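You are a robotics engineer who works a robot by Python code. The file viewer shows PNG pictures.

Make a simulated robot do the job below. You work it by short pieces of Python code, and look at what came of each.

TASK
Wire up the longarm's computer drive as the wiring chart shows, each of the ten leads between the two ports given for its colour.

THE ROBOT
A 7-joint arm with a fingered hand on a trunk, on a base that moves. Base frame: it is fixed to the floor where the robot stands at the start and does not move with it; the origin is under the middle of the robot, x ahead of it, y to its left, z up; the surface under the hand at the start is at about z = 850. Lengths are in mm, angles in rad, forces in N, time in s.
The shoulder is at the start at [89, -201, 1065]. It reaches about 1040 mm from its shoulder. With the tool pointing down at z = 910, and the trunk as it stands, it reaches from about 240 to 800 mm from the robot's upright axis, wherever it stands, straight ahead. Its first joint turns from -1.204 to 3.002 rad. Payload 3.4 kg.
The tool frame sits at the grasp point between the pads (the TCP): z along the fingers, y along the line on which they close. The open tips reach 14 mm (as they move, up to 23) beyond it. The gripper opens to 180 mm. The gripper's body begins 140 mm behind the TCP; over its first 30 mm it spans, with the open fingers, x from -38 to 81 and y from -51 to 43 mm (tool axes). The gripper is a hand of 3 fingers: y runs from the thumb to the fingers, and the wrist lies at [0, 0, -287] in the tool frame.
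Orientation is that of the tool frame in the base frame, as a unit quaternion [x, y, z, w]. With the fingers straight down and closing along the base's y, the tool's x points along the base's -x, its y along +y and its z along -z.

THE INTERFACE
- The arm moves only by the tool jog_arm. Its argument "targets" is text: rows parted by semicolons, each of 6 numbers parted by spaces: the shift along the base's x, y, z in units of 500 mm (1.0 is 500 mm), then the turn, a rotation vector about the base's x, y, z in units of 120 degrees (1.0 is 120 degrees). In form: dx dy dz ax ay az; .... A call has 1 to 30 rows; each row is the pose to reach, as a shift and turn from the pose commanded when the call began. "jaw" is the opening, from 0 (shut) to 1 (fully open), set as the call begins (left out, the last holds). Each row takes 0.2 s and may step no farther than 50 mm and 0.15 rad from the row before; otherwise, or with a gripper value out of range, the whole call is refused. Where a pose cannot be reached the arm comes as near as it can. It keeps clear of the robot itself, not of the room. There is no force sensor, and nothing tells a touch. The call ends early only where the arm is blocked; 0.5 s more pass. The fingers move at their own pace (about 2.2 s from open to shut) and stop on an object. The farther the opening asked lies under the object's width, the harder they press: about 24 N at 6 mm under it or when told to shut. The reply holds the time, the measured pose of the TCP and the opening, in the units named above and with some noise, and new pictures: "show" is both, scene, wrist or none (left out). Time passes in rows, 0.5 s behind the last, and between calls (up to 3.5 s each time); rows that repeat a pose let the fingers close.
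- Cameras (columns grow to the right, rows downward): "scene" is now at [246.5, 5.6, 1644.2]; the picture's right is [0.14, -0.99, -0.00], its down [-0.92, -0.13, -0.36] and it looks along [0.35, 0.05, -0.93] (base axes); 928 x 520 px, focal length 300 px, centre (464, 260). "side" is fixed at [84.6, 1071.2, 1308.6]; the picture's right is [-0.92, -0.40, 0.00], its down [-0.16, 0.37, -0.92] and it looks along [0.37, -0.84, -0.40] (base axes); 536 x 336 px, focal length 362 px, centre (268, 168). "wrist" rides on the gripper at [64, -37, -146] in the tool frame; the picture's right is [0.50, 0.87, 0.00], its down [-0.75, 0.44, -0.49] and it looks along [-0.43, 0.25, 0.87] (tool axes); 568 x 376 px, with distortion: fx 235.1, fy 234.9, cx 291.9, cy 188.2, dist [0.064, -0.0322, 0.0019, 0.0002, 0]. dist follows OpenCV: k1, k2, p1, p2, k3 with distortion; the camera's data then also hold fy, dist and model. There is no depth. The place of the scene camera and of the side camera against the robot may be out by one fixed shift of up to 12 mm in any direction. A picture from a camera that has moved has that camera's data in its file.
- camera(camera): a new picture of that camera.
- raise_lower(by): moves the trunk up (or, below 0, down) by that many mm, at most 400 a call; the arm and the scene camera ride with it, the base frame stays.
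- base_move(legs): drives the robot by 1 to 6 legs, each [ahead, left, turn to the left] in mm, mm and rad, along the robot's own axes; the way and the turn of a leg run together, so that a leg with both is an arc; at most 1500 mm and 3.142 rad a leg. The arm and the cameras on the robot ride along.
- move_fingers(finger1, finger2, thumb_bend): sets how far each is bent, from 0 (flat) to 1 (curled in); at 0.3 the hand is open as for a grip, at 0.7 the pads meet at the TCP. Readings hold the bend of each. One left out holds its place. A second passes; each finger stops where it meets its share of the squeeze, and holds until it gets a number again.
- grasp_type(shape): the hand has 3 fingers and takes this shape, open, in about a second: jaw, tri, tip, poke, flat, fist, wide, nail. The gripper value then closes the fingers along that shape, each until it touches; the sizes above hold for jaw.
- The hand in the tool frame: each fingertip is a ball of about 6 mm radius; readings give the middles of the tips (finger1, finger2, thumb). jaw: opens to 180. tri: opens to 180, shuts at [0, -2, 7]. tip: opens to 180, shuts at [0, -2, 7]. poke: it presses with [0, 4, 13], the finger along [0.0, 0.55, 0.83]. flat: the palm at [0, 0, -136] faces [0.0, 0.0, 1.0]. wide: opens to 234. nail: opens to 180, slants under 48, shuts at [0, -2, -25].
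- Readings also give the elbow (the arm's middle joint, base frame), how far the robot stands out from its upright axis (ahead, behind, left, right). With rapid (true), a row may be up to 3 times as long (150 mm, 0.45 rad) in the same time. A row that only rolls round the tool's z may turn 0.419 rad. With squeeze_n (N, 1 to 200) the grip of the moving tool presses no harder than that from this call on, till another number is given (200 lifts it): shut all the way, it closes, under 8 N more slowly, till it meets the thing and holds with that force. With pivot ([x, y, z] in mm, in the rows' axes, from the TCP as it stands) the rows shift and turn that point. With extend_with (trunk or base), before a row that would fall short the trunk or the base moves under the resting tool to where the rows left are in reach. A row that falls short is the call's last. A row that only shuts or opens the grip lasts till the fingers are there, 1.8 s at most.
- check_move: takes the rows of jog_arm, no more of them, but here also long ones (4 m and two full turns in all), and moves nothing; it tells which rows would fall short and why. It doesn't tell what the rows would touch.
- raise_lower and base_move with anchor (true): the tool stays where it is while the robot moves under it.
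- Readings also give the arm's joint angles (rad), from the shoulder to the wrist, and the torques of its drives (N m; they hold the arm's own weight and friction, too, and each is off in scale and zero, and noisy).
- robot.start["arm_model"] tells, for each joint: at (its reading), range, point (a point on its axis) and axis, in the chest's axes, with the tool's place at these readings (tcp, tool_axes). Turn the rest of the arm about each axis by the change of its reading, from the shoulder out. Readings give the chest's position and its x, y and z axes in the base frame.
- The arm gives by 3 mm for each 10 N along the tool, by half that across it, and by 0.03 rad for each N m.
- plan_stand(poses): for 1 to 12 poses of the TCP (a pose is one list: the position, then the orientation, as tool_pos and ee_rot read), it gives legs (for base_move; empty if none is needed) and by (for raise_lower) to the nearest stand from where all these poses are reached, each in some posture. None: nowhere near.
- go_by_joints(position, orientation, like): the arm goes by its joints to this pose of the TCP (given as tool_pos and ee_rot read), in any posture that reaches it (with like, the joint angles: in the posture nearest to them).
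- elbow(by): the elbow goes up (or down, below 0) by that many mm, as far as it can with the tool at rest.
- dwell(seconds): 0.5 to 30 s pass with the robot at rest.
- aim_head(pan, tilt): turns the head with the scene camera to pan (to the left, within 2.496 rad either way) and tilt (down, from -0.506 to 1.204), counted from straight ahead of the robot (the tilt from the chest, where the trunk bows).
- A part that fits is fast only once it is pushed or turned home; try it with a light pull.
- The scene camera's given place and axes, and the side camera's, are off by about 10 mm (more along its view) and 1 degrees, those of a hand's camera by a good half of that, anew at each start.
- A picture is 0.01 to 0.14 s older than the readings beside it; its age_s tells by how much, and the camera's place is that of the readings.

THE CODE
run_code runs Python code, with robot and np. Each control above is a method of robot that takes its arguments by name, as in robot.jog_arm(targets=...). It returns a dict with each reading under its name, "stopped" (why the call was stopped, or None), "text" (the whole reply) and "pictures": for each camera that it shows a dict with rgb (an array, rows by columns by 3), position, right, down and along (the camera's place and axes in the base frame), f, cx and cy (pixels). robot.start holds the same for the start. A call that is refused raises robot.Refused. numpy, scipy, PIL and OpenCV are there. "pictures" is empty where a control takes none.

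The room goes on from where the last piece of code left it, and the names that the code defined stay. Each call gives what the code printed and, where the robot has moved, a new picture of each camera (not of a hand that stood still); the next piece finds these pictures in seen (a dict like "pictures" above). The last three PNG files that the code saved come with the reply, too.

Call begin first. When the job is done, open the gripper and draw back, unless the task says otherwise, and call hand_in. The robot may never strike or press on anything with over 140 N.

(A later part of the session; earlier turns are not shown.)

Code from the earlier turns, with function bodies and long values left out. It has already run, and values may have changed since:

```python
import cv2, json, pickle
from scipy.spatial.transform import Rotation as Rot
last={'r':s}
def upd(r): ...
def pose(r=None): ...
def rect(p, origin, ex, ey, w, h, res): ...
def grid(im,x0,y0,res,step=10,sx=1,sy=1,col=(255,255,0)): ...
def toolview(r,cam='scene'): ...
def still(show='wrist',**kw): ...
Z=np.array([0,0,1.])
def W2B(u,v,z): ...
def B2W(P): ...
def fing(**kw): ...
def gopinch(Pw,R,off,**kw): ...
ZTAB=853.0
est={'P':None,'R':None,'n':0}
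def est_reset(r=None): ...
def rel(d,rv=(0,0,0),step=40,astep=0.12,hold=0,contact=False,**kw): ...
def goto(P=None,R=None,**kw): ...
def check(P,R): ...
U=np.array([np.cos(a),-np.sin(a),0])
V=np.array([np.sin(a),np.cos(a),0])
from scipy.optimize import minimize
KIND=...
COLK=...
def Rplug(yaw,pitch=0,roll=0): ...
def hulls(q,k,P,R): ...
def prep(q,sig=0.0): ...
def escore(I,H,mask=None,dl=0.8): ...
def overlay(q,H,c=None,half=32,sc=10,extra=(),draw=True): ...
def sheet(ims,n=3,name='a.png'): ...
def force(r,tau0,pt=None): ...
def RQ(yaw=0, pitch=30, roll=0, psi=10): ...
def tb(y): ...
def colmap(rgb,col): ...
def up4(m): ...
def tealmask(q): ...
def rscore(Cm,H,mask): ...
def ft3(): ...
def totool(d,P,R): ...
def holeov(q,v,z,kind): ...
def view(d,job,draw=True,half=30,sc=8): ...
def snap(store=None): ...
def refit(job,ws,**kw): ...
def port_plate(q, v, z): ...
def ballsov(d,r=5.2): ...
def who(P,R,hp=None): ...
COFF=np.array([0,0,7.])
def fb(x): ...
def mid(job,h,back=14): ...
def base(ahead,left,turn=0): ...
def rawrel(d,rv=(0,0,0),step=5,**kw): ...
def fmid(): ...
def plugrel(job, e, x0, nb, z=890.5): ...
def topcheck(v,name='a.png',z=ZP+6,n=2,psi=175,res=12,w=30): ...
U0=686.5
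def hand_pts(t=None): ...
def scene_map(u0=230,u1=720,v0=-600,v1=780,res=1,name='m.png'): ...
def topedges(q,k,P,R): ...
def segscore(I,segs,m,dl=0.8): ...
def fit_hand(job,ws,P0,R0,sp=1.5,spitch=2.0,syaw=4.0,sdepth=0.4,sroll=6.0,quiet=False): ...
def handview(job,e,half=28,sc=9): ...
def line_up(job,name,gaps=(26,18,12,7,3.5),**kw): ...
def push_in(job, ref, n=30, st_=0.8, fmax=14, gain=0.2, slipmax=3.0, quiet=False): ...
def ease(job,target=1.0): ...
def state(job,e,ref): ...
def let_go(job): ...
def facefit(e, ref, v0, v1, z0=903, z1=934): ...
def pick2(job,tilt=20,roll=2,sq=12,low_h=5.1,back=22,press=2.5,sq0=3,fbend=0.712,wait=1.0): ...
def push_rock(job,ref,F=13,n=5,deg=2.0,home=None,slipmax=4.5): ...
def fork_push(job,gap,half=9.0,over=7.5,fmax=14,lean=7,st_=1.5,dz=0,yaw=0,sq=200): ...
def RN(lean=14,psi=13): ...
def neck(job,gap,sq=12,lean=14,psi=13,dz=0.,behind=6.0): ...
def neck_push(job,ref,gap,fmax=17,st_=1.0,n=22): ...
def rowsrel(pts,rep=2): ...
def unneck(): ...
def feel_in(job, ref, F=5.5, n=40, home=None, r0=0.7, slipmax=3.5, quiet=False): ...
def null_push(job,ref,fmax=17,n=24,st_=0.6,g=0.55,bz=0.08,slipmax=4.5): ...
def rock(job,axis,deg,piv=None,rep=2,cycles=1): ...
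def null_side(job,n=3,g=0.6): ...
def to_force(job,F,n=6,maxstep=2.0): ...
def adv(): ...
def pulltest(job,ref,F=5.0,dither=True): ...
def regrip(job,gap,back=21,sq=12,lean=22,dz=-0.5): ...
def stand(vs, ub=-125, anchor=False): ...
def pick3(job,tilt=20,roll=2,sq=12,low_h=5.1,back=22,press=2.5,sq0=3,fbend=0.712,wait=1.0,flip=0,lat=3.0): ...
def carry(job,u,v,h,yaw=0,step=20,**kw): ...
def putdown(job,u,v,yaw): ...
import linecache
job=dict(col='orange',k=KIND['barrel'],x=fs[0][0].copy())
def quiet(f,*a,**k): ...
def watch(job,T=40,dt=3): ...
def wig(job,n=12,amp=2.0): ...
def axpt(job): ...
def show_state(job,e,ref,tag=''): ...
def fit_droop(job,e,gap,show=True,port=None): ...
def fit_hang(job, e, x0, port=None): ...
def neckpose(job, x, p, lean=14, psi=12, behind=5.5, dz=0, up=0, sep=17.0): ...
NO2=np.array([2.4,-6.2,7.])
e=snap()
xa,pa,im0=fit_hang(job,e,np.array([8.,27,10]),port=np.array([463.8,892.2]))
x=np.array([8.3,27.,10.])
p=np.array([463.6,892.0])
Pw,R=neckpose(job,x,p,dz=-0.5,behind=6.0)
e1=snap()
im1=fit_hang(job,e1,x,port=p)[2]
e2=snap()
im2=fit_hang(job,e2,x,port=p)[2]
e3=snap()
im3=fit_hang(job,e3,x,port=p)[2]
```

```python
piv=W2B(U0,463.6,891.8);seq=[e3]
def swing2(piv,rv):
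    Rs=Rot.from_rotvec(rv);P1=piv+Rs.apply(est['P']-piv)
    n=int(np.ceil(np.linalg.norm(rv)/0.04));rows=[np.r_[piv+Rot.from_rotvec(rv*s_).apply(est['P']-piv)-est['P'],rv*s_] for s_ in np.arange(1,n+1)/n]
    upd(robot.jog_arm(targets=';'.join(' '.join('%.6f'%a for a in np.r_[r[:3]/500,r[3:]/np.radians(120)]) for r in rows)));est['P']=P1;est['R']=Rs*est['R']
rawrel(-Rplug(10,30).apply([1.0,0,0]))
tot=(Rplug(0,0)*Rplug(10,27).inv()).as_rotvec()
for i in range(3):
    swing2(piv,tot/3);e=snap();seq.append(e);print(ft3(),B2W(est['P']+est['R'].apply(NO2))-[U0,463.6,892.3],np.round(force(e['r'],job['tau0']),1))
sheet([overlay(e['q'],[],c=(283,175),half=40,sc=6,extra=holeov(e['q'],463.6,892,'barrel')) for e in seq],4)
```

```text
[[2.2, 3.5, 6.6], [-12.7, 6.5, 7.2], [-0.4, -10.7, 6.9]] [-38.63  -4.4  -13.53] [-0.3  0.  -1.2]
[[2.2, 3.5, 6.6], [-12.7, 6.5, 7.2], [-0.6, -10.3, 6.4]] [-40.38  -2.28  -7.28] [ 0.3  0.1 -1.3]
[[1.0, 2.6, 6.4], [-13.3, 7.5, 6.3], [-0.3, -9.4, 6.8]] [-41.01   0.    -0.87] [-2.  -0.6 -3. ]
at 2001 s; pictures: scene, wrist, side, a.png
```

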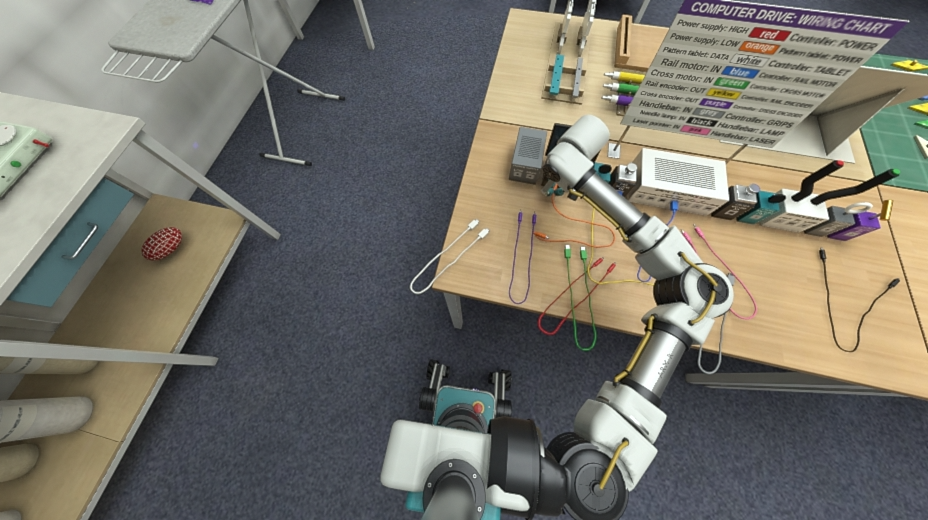

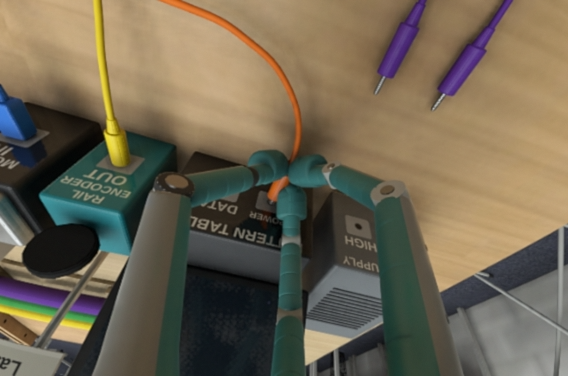

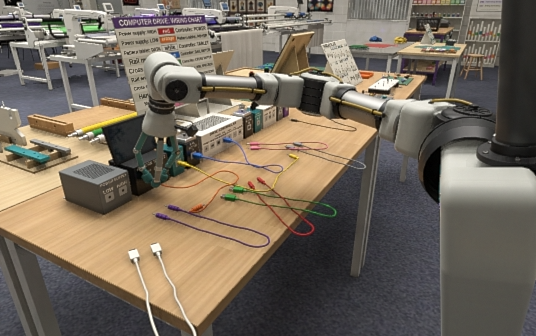

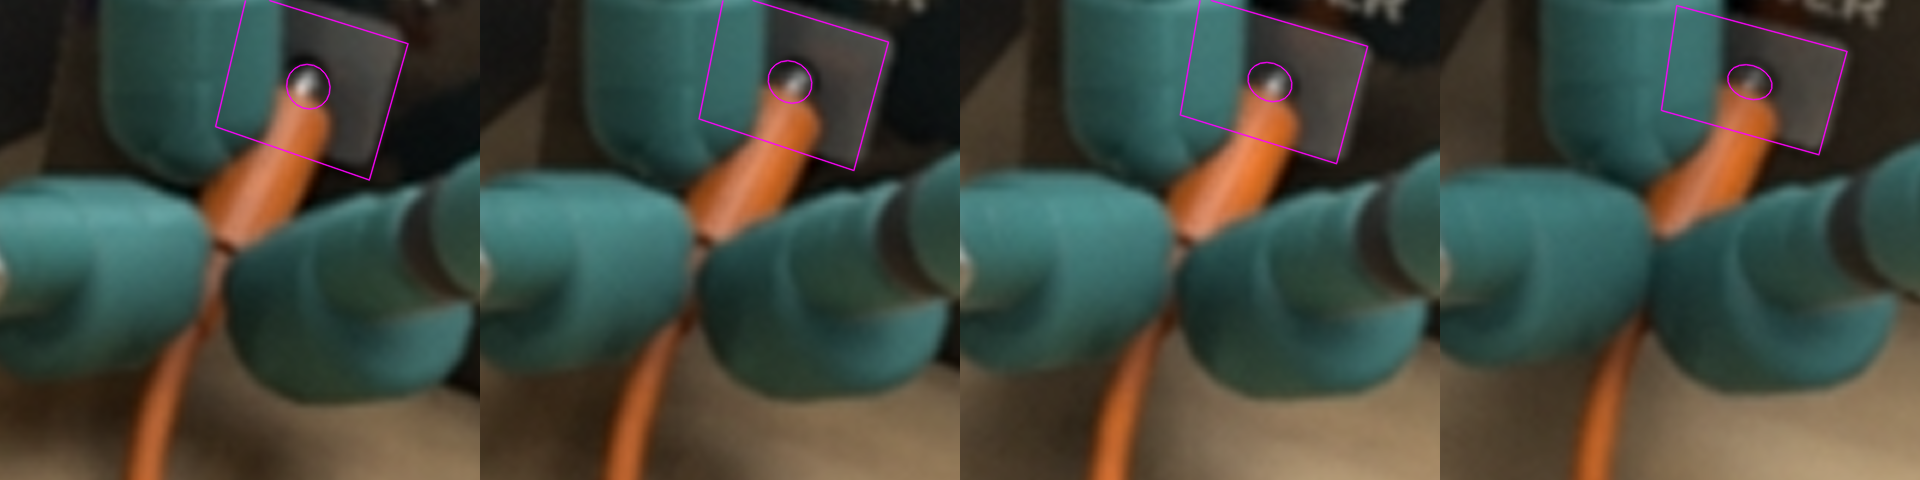

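```python
e=snap();job['tau0']=np.array(e['r']['joint torques']);xh,ph,im=fit_hang(job,e,np.array([8.,3,0]))
seq=[e];P0=est['P'].copy()
def camadv(e,ref):
    # advance of the camera toward the face, from the readings
    return (np.array(e['r']['tool_pos'])-np.array(ref['r']['tool_pos']))@U
for i in range(8):
    rawrel(U*1.0);e=snap();seq.append(e);f=force(e['r'],job['tau0'])
    print(i,'F',np.round(f,1),'cmd %.1f moved %.1f'%((est['P']-P0)@U,(est['P']-P0)@U+0.34*f[0]),ft3())
    if -f[0]>9: break
sheet([im]+[overlay(e['q'],[],c=(283,175),half=40,sc=6,extra=holeov(e['q'],463.6,892,'barrel')) for e in (seq[len(seq)//2],seq[-1])],3)
```

```text
port [463.1 893.3] gap 8.7 pitch 0.5 yaw -3.1 score 6.71
0 F [-0.   0.1  1. ] cmd 1.0 moved 1.0 [[0.0, -0.3, 5.1], [-11.2, 7.2, 6.2], [-0.3, -10.1, 8.5]]
1 F [-1.4  0.6  1.5] cmd 2.0 moved 1.5 [[-1.3, -1.9, 5.2], [-11.2, 7.2, 6.2], [-0.3, -10.1, 8.5]]
2 F [-0.9  0.6  1.2] cmd 3.0 moved 2.7 [[0.2, -0.9, 4.7], [-8.9, 7.3, 5.6], [-0.3, -10.1, 8.5]]
3 F [-1.2  0.1  1.1] cmd 4.0 moved 3.6 [[0.2, -0.9, 4.7], [-8.3, 7.4, 6.3], [-0.3, -10.1, 8.5]]
4 F [-1.7  0.2  1.9] cmd 5.0 moved 4.4 [[0.2, -0.9, 4.7], [-6.7, 6.9, 6.4], [-0.2, -10.6, 8.3]]
5 F [-1.1 -0.2  2.1] cmd 6.0 moved 5.6 [[0.0, -1.3, 4.8], [-5.7, 6.3, 6.1], [-0.2, -10.6, 8.3]]
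6 F [-1.9 -0.7  2.6] cmd 7.0 moved 6.4 [[0.0, -1.3, 4.8], [-4.9, 6.7, 5.2], [-0.2, -10.6, 8.3]]
7 F [-2.4 -1.4  2.7] cmd 8.0 moved 7.2 [[1.5, -2.0, 4.1], [-2.9, 5.7, 5.5], [-0.2, -10.6, 8.3]]
at 2009 s; pictures: scene, wrist, side, a.png
```

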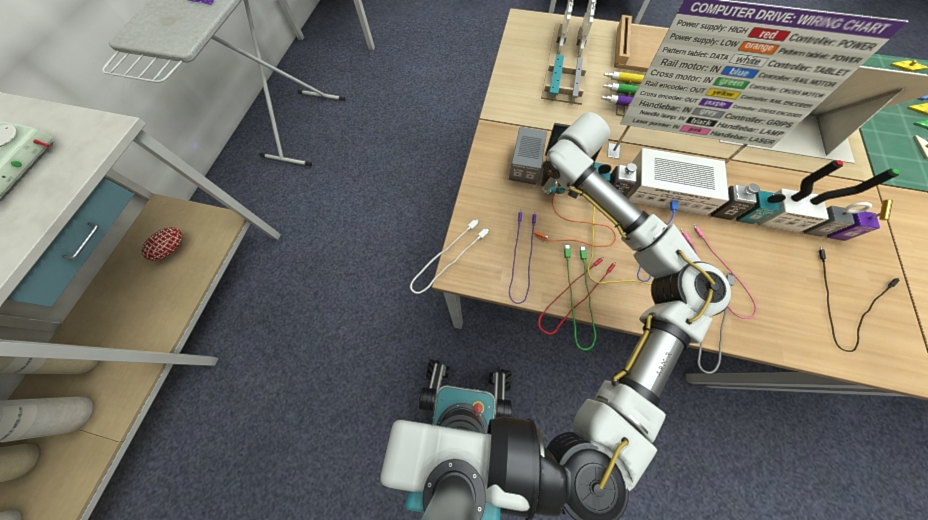

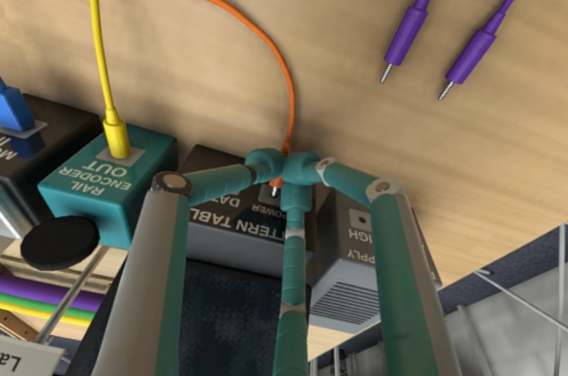

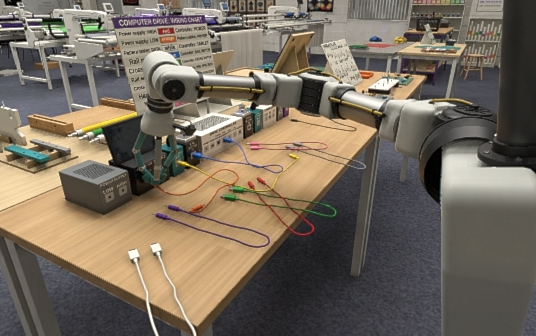

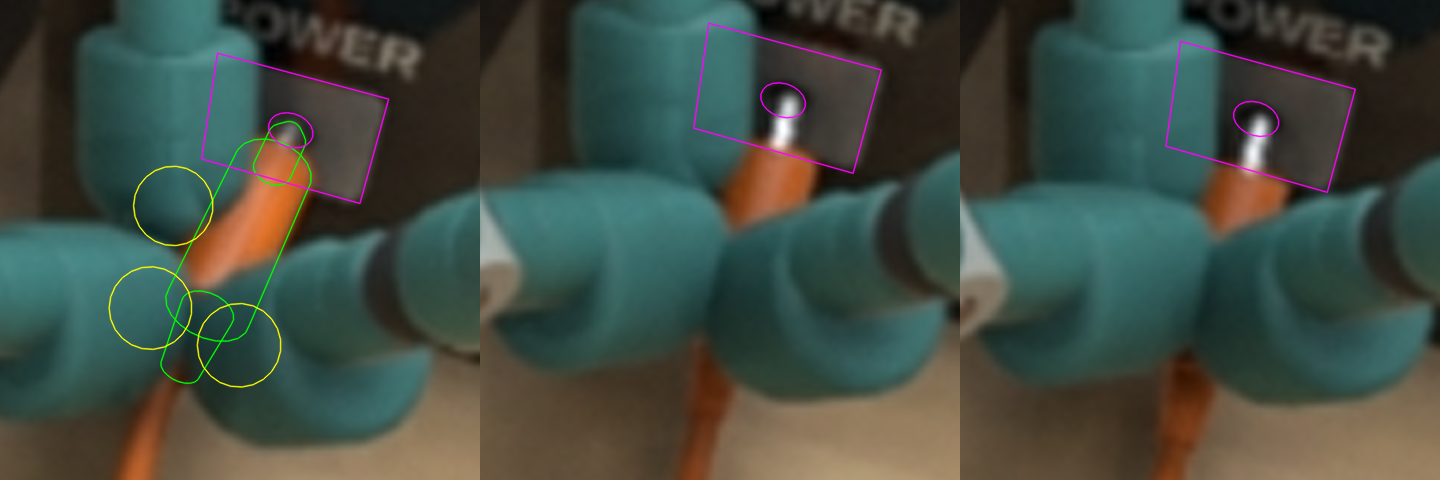

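```python
rawrel(-U*14+Z*4);still('none',squeeze_n=200);fing(finger1=0.68,finger2=0.68,thumb_bend=0.62);rel(-U*15+Z*20,step=8,contact=True);fing(finger1=0.665,finger2=0.665,thumb_bend=0.6)
est_reset(still('none'));e=snap();xh,ph,im=fit_hang(job,e,np.array([8.,33,8]));sheet([im],1)
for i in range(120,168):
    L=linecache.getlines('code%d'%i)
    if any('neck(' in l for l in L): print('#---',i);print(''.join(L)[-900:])
```

```text
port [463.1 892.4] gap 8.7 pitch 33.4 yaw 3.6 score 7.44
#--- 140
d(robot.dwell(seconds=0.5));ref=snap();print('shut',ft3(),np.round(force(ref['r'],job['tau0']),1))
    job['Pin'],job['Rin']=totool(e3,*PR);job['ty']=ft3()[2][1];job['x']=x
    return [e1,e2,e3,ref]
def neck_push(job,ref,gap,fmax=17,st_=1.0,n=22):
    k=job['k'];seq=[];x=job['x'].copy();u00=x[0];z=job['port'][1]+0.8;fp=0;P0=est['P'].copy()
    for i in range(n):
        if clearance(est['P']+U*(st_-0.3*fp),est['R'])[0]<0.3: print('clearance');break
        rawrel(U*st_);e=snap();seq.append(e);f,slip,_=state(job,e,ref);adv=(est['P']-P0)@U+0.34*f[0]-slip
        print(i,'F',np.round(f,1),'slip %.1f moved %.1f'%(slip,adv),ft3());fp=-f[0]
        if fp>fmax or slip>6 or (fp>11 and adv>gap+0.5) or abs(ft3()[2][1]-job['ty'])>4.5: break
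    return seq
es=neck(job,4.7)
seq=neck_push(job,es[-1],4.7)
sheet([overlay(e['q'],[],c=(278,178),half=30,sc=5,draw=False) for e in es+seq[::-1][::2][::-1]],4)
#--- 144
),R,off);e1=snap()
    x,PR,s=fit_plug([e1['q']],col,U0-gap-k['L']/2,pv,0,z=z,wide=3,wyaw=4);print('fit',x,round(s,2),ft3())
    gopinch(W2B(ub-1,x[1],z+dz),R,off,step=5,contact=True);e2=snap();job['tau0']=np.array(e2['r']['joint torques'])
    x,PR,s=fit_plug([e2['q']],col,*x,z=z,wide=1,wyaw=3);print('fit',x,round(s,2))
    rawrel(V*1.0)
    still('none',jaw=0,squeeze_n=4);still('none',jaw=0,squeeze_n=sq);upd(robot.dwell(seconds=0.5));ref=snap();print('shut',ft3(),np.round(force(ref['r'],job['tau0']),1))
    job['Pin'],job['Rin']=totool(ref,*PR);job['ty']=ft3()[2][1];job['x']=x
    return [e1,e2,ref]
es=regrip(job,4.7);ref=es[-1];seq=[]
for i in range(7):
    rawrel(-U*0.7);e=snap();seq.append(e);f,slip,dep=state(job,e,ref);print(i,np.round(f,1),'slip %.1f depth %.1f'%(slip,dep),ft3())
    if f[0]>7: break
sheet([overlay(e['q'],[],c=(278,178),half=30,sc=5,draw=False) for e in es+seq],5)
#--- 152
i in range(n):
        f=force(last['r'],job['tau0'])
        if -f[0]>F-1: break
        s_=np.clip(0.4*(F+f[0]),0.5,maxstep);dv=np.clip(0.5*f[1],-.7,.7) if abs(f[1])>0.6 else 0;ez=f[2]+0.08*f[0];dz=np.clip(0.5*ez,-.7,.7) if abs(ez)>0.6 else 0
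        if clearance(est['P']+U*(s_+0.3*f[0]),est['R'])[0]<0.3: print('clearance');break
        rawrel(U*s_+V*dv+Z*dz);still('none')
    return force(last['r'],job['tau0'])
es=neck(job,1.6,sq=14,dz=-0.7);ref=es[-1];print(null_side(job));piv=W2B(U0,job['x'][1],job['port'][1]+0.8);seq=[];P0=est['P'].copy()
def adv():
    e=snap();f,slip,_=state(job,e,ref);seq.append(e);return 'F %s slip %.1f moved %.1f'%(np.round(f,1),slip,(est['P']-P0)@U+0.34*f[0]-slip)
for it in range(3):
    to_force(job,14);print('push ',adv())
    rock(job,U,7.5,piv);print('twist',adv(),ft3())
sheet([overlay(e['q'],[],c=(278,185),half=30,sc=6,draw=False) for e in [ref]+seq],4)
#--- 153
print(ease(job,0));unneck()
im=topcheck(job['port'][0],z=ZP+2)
at 2014 s; pictures: scene, wrist, side, a.png
```

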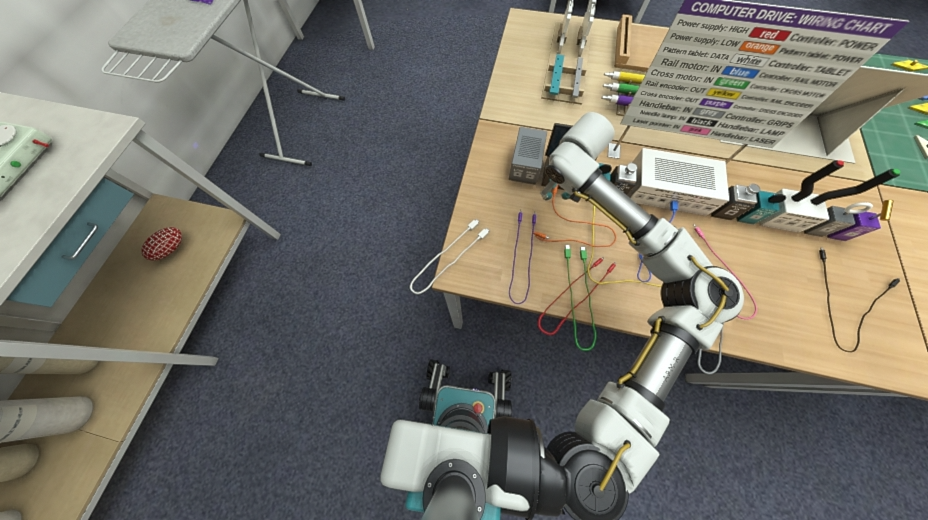

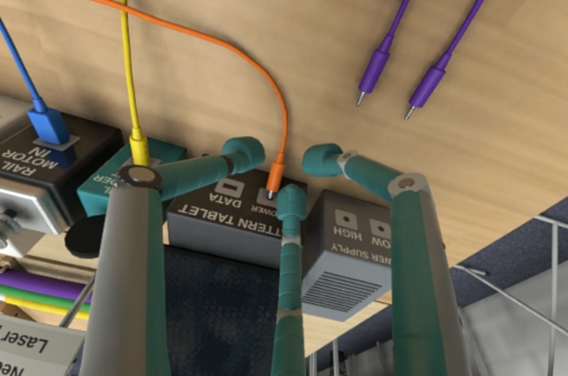

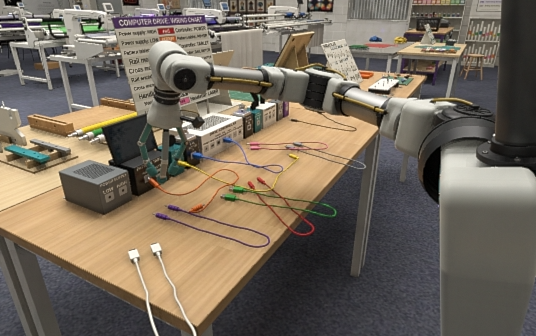

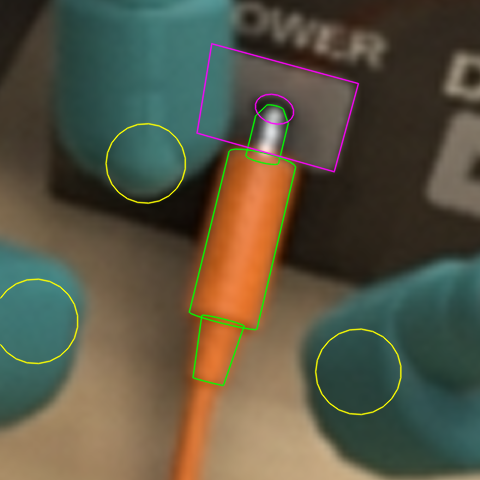

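```python
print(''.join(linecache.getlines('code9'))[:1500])
gopinch(W2B(540,440,1050),RQ(0,10,0,0),COFF,step=40)
bx,by,_=last['r']['robot x, y, heading']
p_=robot.camera(camera='scene')['pictures']['scene'];print(p_['position'],p_['along'])
Cc=np.array(p_['position']);al=np.array(p_['along'])
for zdir in([0.3,0.95,0.1],[0.9,0.2,0.35]):
    z_=np.array(zdir);z_-=al*(z_@al);z_/=np.linalg.norm(z_);x_=al;y_=np.cross(z_,x_)
    for sgn in(1,-1):
        R=Rot.from_matrix(np.c_[x_*sgn,y_*sgn,z_]);print(zdir,sgn,check(Cc+al*150,R)[:160])
```

```text
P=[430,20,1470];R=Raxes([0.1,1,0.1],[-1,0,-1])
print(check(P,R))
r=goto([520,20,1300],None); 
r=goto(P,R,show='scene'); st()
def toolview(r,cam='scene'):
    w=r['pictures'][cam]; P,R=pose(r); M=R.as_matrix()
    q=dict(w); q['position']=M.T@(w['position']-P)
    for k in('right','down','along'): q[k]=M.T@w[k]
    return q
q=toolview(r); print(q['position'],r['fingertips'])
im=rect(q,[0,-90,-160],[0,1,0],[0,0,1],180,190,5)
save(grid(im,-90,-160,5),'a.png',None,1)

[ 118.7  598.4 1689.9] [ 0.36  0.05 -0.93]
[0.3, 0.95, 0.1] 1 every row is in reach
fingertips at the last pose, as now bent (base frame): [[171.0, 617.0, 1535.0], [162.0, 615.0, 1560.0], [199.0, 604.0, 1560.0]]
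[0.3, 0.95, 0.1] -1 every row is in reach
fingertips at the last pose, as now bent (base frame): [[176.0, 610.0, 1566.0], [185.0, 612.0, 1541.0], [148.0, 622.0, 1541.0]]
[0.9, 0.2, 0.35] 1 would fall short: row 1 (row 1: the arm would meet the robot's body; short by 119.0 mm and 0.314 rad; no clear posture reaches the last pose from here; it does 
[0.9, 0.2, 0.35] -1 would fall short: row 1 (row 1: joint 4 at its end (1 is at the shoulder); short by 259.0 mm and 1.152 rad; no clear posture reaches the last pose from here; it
at 2016 s; pictures: scene, wrist, side
```

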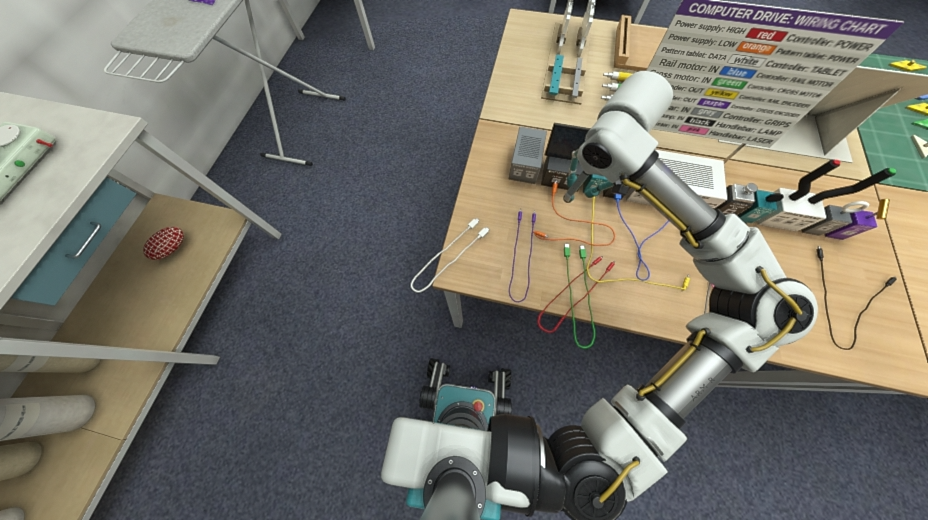

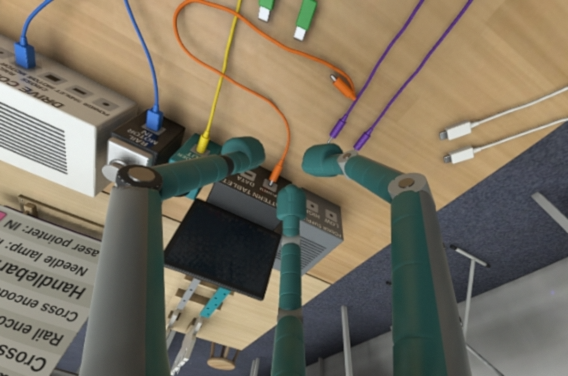

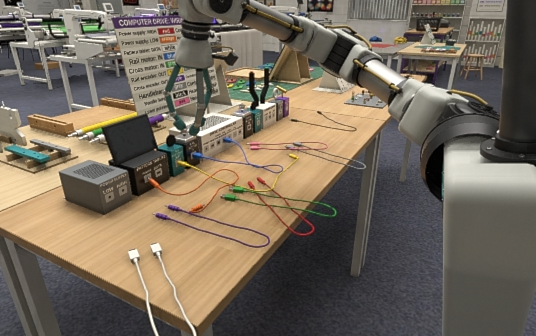

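```python
z_=np.array([0.3,0.95,0.1]);z_-=al*(z_@al);z_/=np.linalg.norm(z_);R=Rot.from_matrix(np.c_[al,np.cross(z_,al),z_])
Pp=Cc+al*125
goto([430,480,1300],None);t=check(Pp,R);print(t[:100]);assert 'every row' in t
goto(Pp,R,step=30,astep=0.1)
ims=[]
def prof2():
    r=still('scene');q=toolview(r);print(np.round(q['position']),r['fingertips'],r['width'])
    im=rect(q,[0,-60,-70],[0,1,0],[0,0,1],90,95,8);im=np.ascontiguousarray((255*(im/255.)**0.7).astype(np.uint8));im=grid(im,-60,-70,8)
    t=r['fingertips'][2];cv2.circle(im,(int((t[1]+60)*8),int((t[2]+70)*8)),int(5.2*8),(255,0,0),1);ims.append(im)
still('none',jaw=0.07);still('none');prof2()
upd(robot.grasp_type(shape='nail'));still('none',jaw=0.07);still('none');prof2()
sheet(ims,2)
```

```text
every row is in reach
fingertips at the last pose, as now bent (base frame): [[163.0, 616.0, 1558.0]
[-121.   -0.   -1.] [[10.5, 6.5, 7.3], [-11.3, 6.0, 6.9], [0.5, -13.2, 6.8]] 13.3
[-121.   -0.   -1.] [[11.4, 5.0, -25.6], [-11.0, 5.4, -25.8], [-0.1, -12.3, -25.1]] 11.5
at 2030 s; pictures: scene, wrist, side, a.png
```

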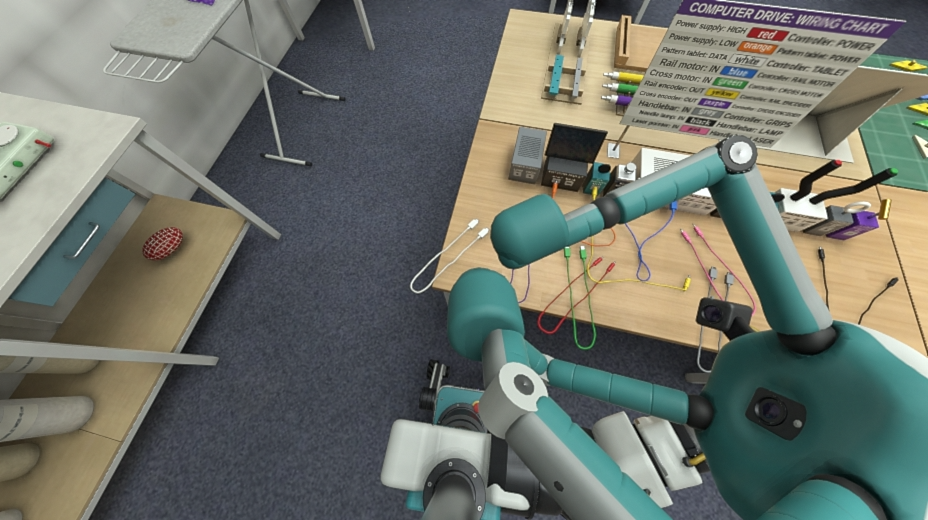

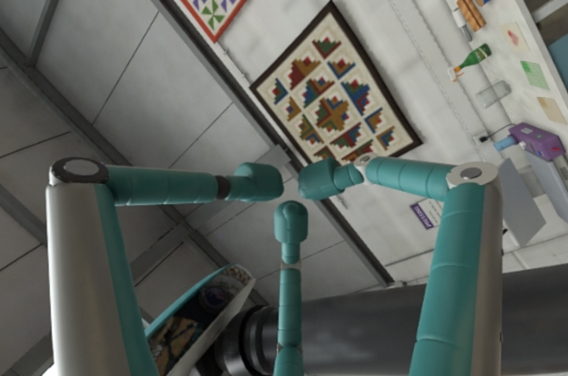

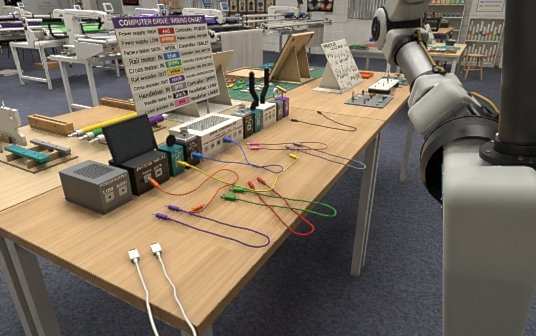

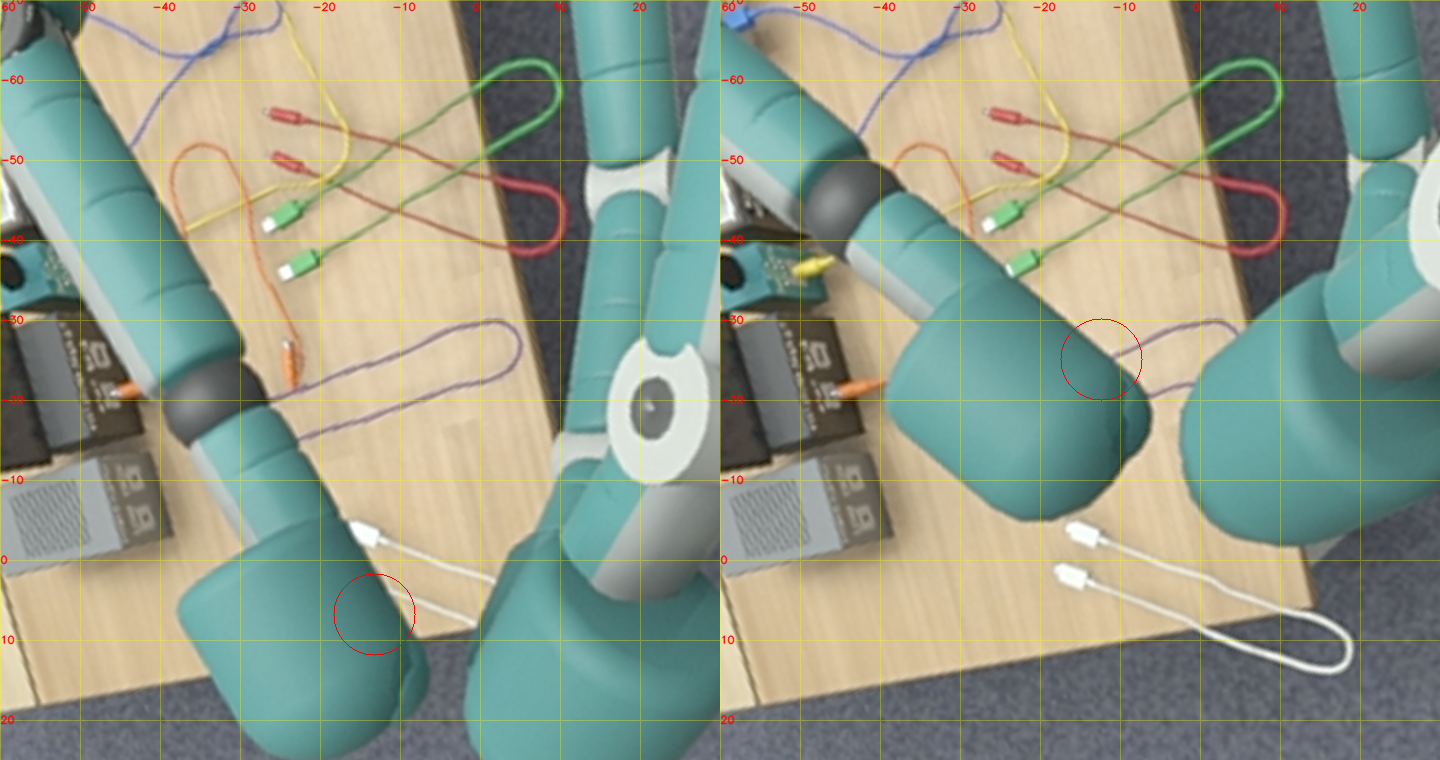

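```python
upd(robot.grasp_type(shape='jaw'));still('none',jaw=0.07);still('none')
goto([430,520,1300],RQ(0,10,0,0),step=30,astep=0.1)
def touch(u,v,R,tag,h0=13):
    t=np.array(last['r']['fingertips']);i=np.argmin(R.apply(t)[:,2])
    gopinch(W2B(u,v,ZTAB+30),R,t[i],step=30);gopinch(W2B(u,v,ZTAB+h0+2),R,t[i],step=6);rel(-Z*1);rel(-Z*1)
    tau0=np.array(still('none')['joint torques']);out=[]
    for k_ in range(16):
        r=rawrel(-Z*1.0);P,Rr=pose(r);f=force(r,tau0,P+Rr.apply(t[i]));hc=(est['P']+est['R'].apply(t[i]))[2]-ZTAB;hr=(P+Rr.apply(r['fingertips'][i]))[2]-ZTAB
        out.append('%.1f/%.1f:%.1f'%(hc,hr,f[2]))
        if f[2]>5: break
    print(tag,i,' '.join(out));e=snap();rel(Z*30,step=10,contact=True);est_reset(still('none'));return e
es=[touch(600,640,RQ(0,0,0,0),'jaw 0'),touch(600,640,RQ(0,25,0,0),'jaw 25'),touch(600,640,RQ(0,0,20,0),'roll 20')]
sheet([overlay(e['q'],[],c=(290,170),half=55,sc=4,extra=ballsov(e)) for e in es],3)
```

```text
jaw 0 2 11.9/12.3:0.4 10.9/11.1:0.6 9.9/10.8:0.9 8.9/8.4:0.6 7.9/8.3:0.4 6.9/6.2:0.6 5.9/6.4:0.5 4.9/4.4:0.3 3.9/3.9:4.0 2.9/3.8:4.6 1.9/3.8:5.7
jaw 25 0 12.7/13.9:0.6 11.7/12.1:0.1 10.7/10.6:-0.9 9.7/10.4:0.6 8.7/10.2:0.2 7.7/7.6:0.4 6.7/6.8:0.4 5.7/5.8:0.5 4.7/5.7:-0.0 3.7/5.0:0.5 2.7/3.7:1.4 1.7/3.7:3.2 0.7/3.6:3.8 -0.3/3.5:5.3
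roll 20 2 12.0/11.8:0.1 11.0/11.0:0.1 10.0/9.5:0.3 9.0/9.4:-0.2 8.0/7.7:0.2 7.0/7.7:0.2 6.0/5.4:-0.2 5.0/5.4:0.3 4.0/4.3:0.3 3.0/4.6:1.9 2.0/4.8:2.5 1.0/4.7:4.4 0.0/4.7:5.7
at 2079 s; pictures: scene, wrist, side, a.png
```

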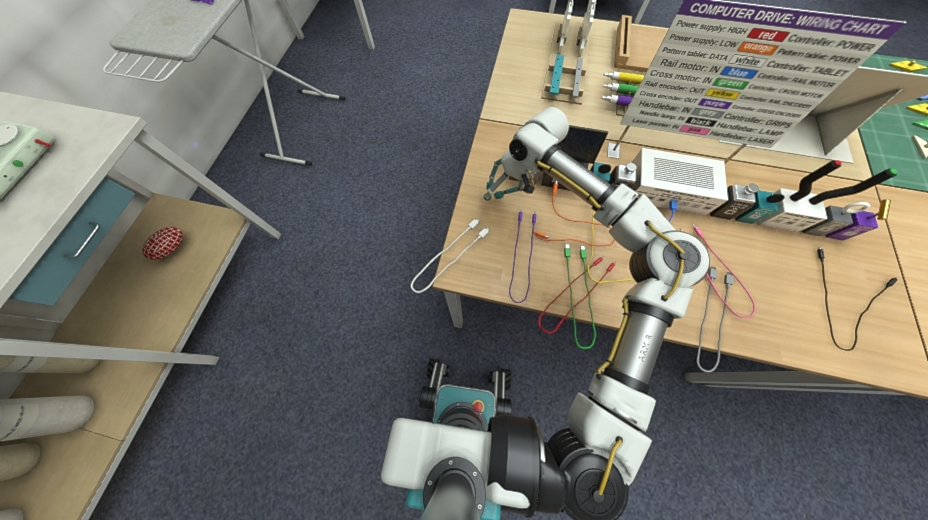

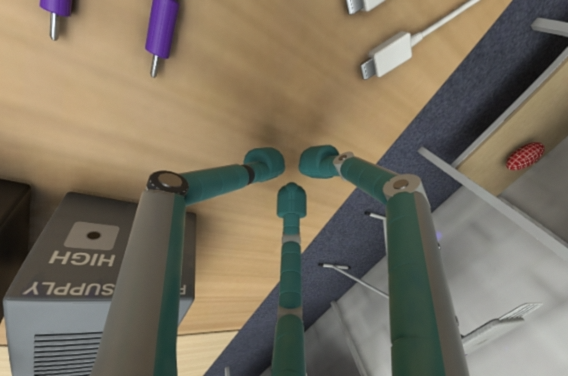

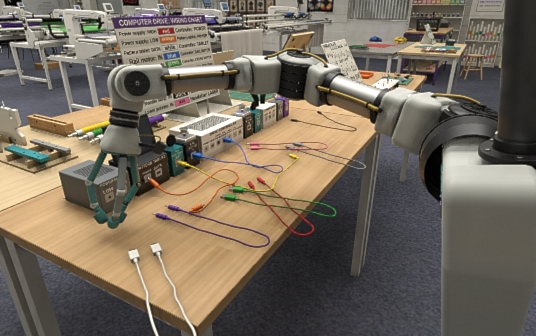

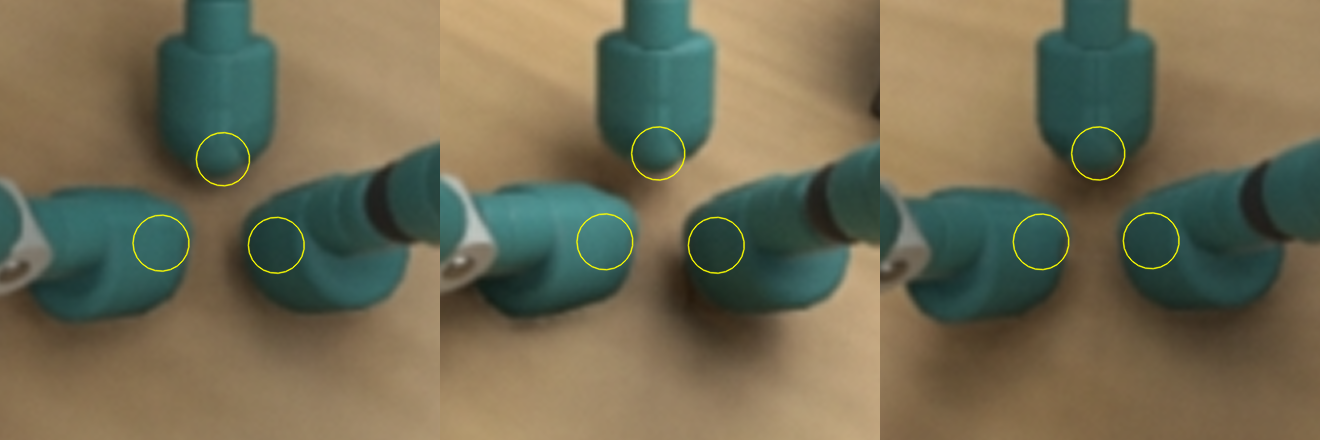

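```python
still('none',squeeze_n=200);fing(finger1=0.665,finger2=0.665,thumb_bend=0.6)
gopinch(W2B(600,500,930),RQ(0,15,0,0),COFF,step=30)
def fit_free(job,es,P0,R0,show=True):
    # free pose (position, pitch, yaw) of a round plug from several views; each view is tied to the port's plate
    k=job['k'];D=[]
    for e in es:
        q=e['q'];p=port_plate(q,*job['port']);D.append((q,tealmask(q),up4(colmap(q['rgb'],job['col'])),prep(q),V*(p[0]-job['port'][0])+Z*(p[1]-job['port'][1])))
    PR=lambda x:(P0+U*x[0]+V*x[1]+Z*x[2],R0*Rot.from_euler('zy',[x[3]*2,-x[4]*2],degrees=True))
    def f(x):
        P,R=PR(x);return -np.mean([escore(I,H,m,0.7)+1.5*rscore(C,H,m) for q,m,C,I,o in D for H in [hulls(q,k,P+o,R)]])
    x=np.zeros(5)
    for it in range(2): x=minimize(f,x,method='Nelder-Mead',options=dict(initial_simplex=x+np.vstack([np.zeros(5),np.eye(5)*.8]),xatol=.03,fatol=1e-4)).x
    P,R=PR(x);d=B2W(R.apply([1,0,0]));print('front',np.round(B2W(P)-[U0,*job['port']],1),'pitch %.1f yaw %.1f score %.2f'%(np.degrees(np.arcsin(d[2])),np.degrees(np.arctan2(d[1],d[0])),-f(x)),[np.round(B2W(o[4]),1)[1:] for o in D])
    if show: sheet([overlay(q,hulls(q,k,P+o,R),half=36,sc=6) for q,m,C,I,o in D],len(D))
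    return P,R,np.degrees(np.arcsin(d[2])),np.degrees(np.arctan2(d[1],d[0]))
job['port']=(463.6,892.3)
gopinch(W2B(U0-72,455,905),RQ(0,20,25,-20),COFF);ea=snap()
gopinch(W2B(U0-72,478,905),RQ(0,20,-25,-10),COFF);eb=snap()
gopinch(W2B(U0-65,463,905),RQ(0,35,0,0),COFF);ec=snap()
R0=Rplug(3.6,33.4);P,R,pit,yw=fit_free(job,[ea,eb,ec],W2B(U0,*job['port'])+R0.apply([-8.7,0,0]),R0)
```

```text
front [-7.3 -0.4 -5.5] pitch 24.7 yaw 3.7 score 6.93 [array([-0.7,  0.2]), array([0.7, 0.7]), array([-0.5,  0.5])]
at 2088 s; pictures: scene, wrist, side, a.png
```

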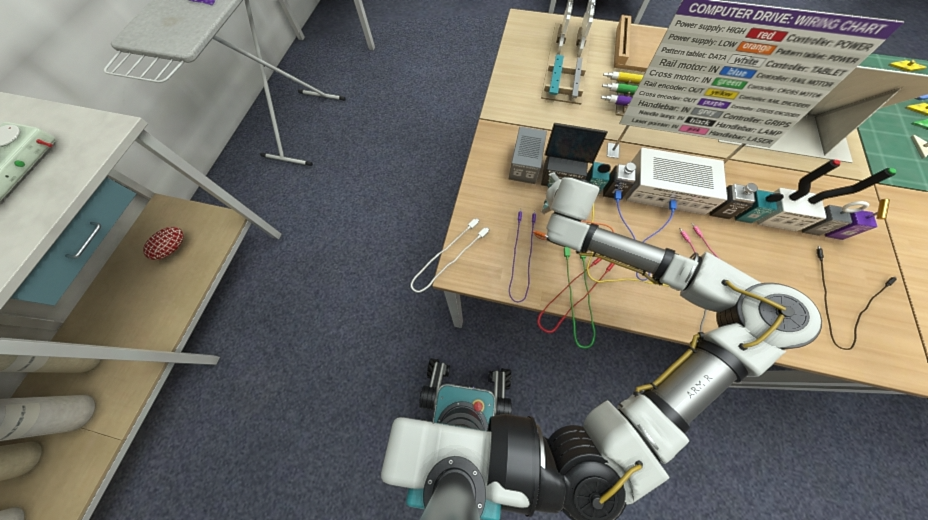

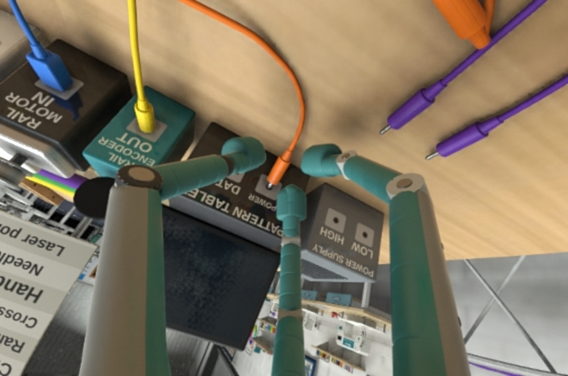

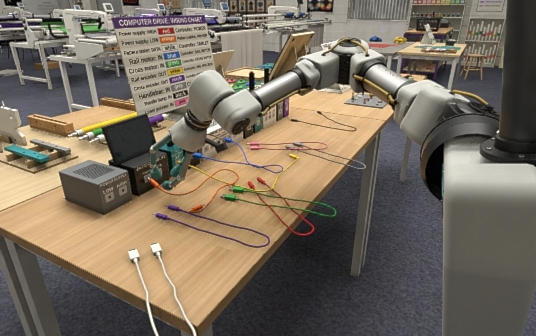

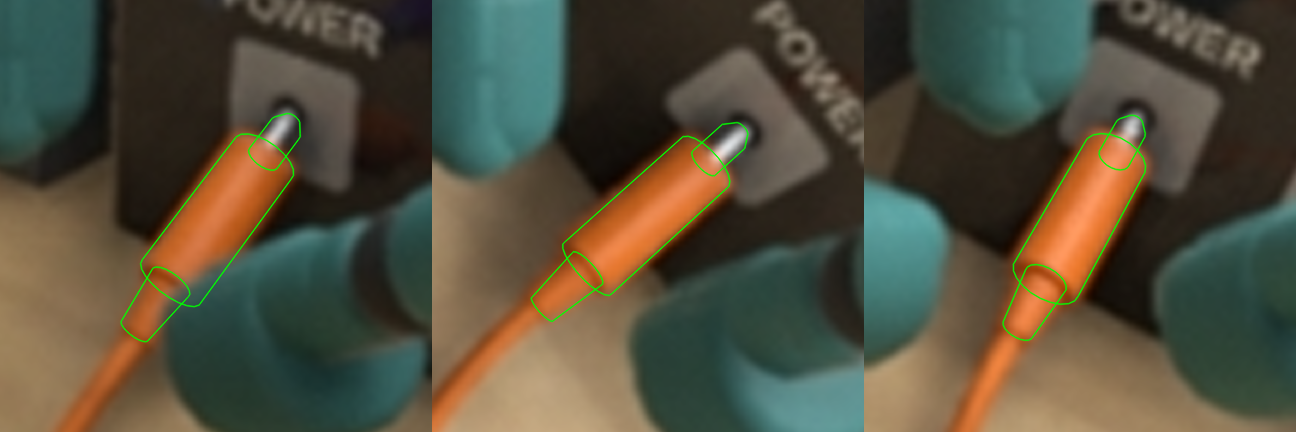

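```python
def grab_free(job,P,R,back=22,tilt=20,dz=-0.7,sq=8):
    Rh=R*Rplug(0).inv()*RQ(0,tilt,0,0);o=np.array([0,-8.6,7.]);G=lambda up:P+R.apply([-back,0,dz+up])
    print(who(G(0)-Rh.apply(o),Rh))
    gopinch(G(24),Rh,o,step=15);still('none',squeeze_n=200);fing(finger1=0.68,finger2=0.68,thumb_bend=tb(-27));fing(finger1=0.708,finger2=0.708,thumb_bend=tb(-22))
    gopinch(G(8),Rh,o,step=6);gopinch(G(0),Rh,o,step=3,contact=True);e0=snap();job['tau0']=np.array(e0['r']['joint torques']);job['Pin'],job['Rin']=totool(e0,P,R)
    still('none',jaw=0,squeeze_n=3);upd(robot.dwell(seconds=0.5));e1=snap();print('3 N',ft3())
    still('none',jaw=0,squeeze_n=sq);upd(robot.dwell(seconds=0.5));e2=snap();print(sq,'N',ft3(),np.round(force(e2['r'],job['tau0']),1))
    return [e0,e1,e2]
g=grab_free(job,P,R)
rawrel(R.apply([-5,0,0.5]));e=snap();g.append(e)
refit(job,[e['w']],spitch=1.0,sdepth=0.6);job['ref0']=e
sheet([view(x,job) for x in g],4)
```

```text
(22, 13.6, array([-19., 479., 886.]), 8.6)
3 N [[3.8, 2.6, 8.5], [-5.0, 2.0, 7.6], [-0.6, -18.9, 7.0]]
8 N [[4.6, 1.6, 7.7], [-3.4, 2.2, 8.1], [-0.1, -18.2, 7.3]] [-0.1 -0.3 -0.4]
hand fit: shift [0.79 0.55 0.03] yaw,pitch,roll [-1.01  0.14  0.  ] score 6.20 0.41
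in hand [-21.12  -8.02  13.62] [-0.94 -0.02  0.34] tips on plug [[-26.4, 9.2, -3.2], [-18.7, 9.9, -0.8], [-21.7, -10.6, -1.2]]
at 2098 s; pictures: scene, wrist, side, a.png
```

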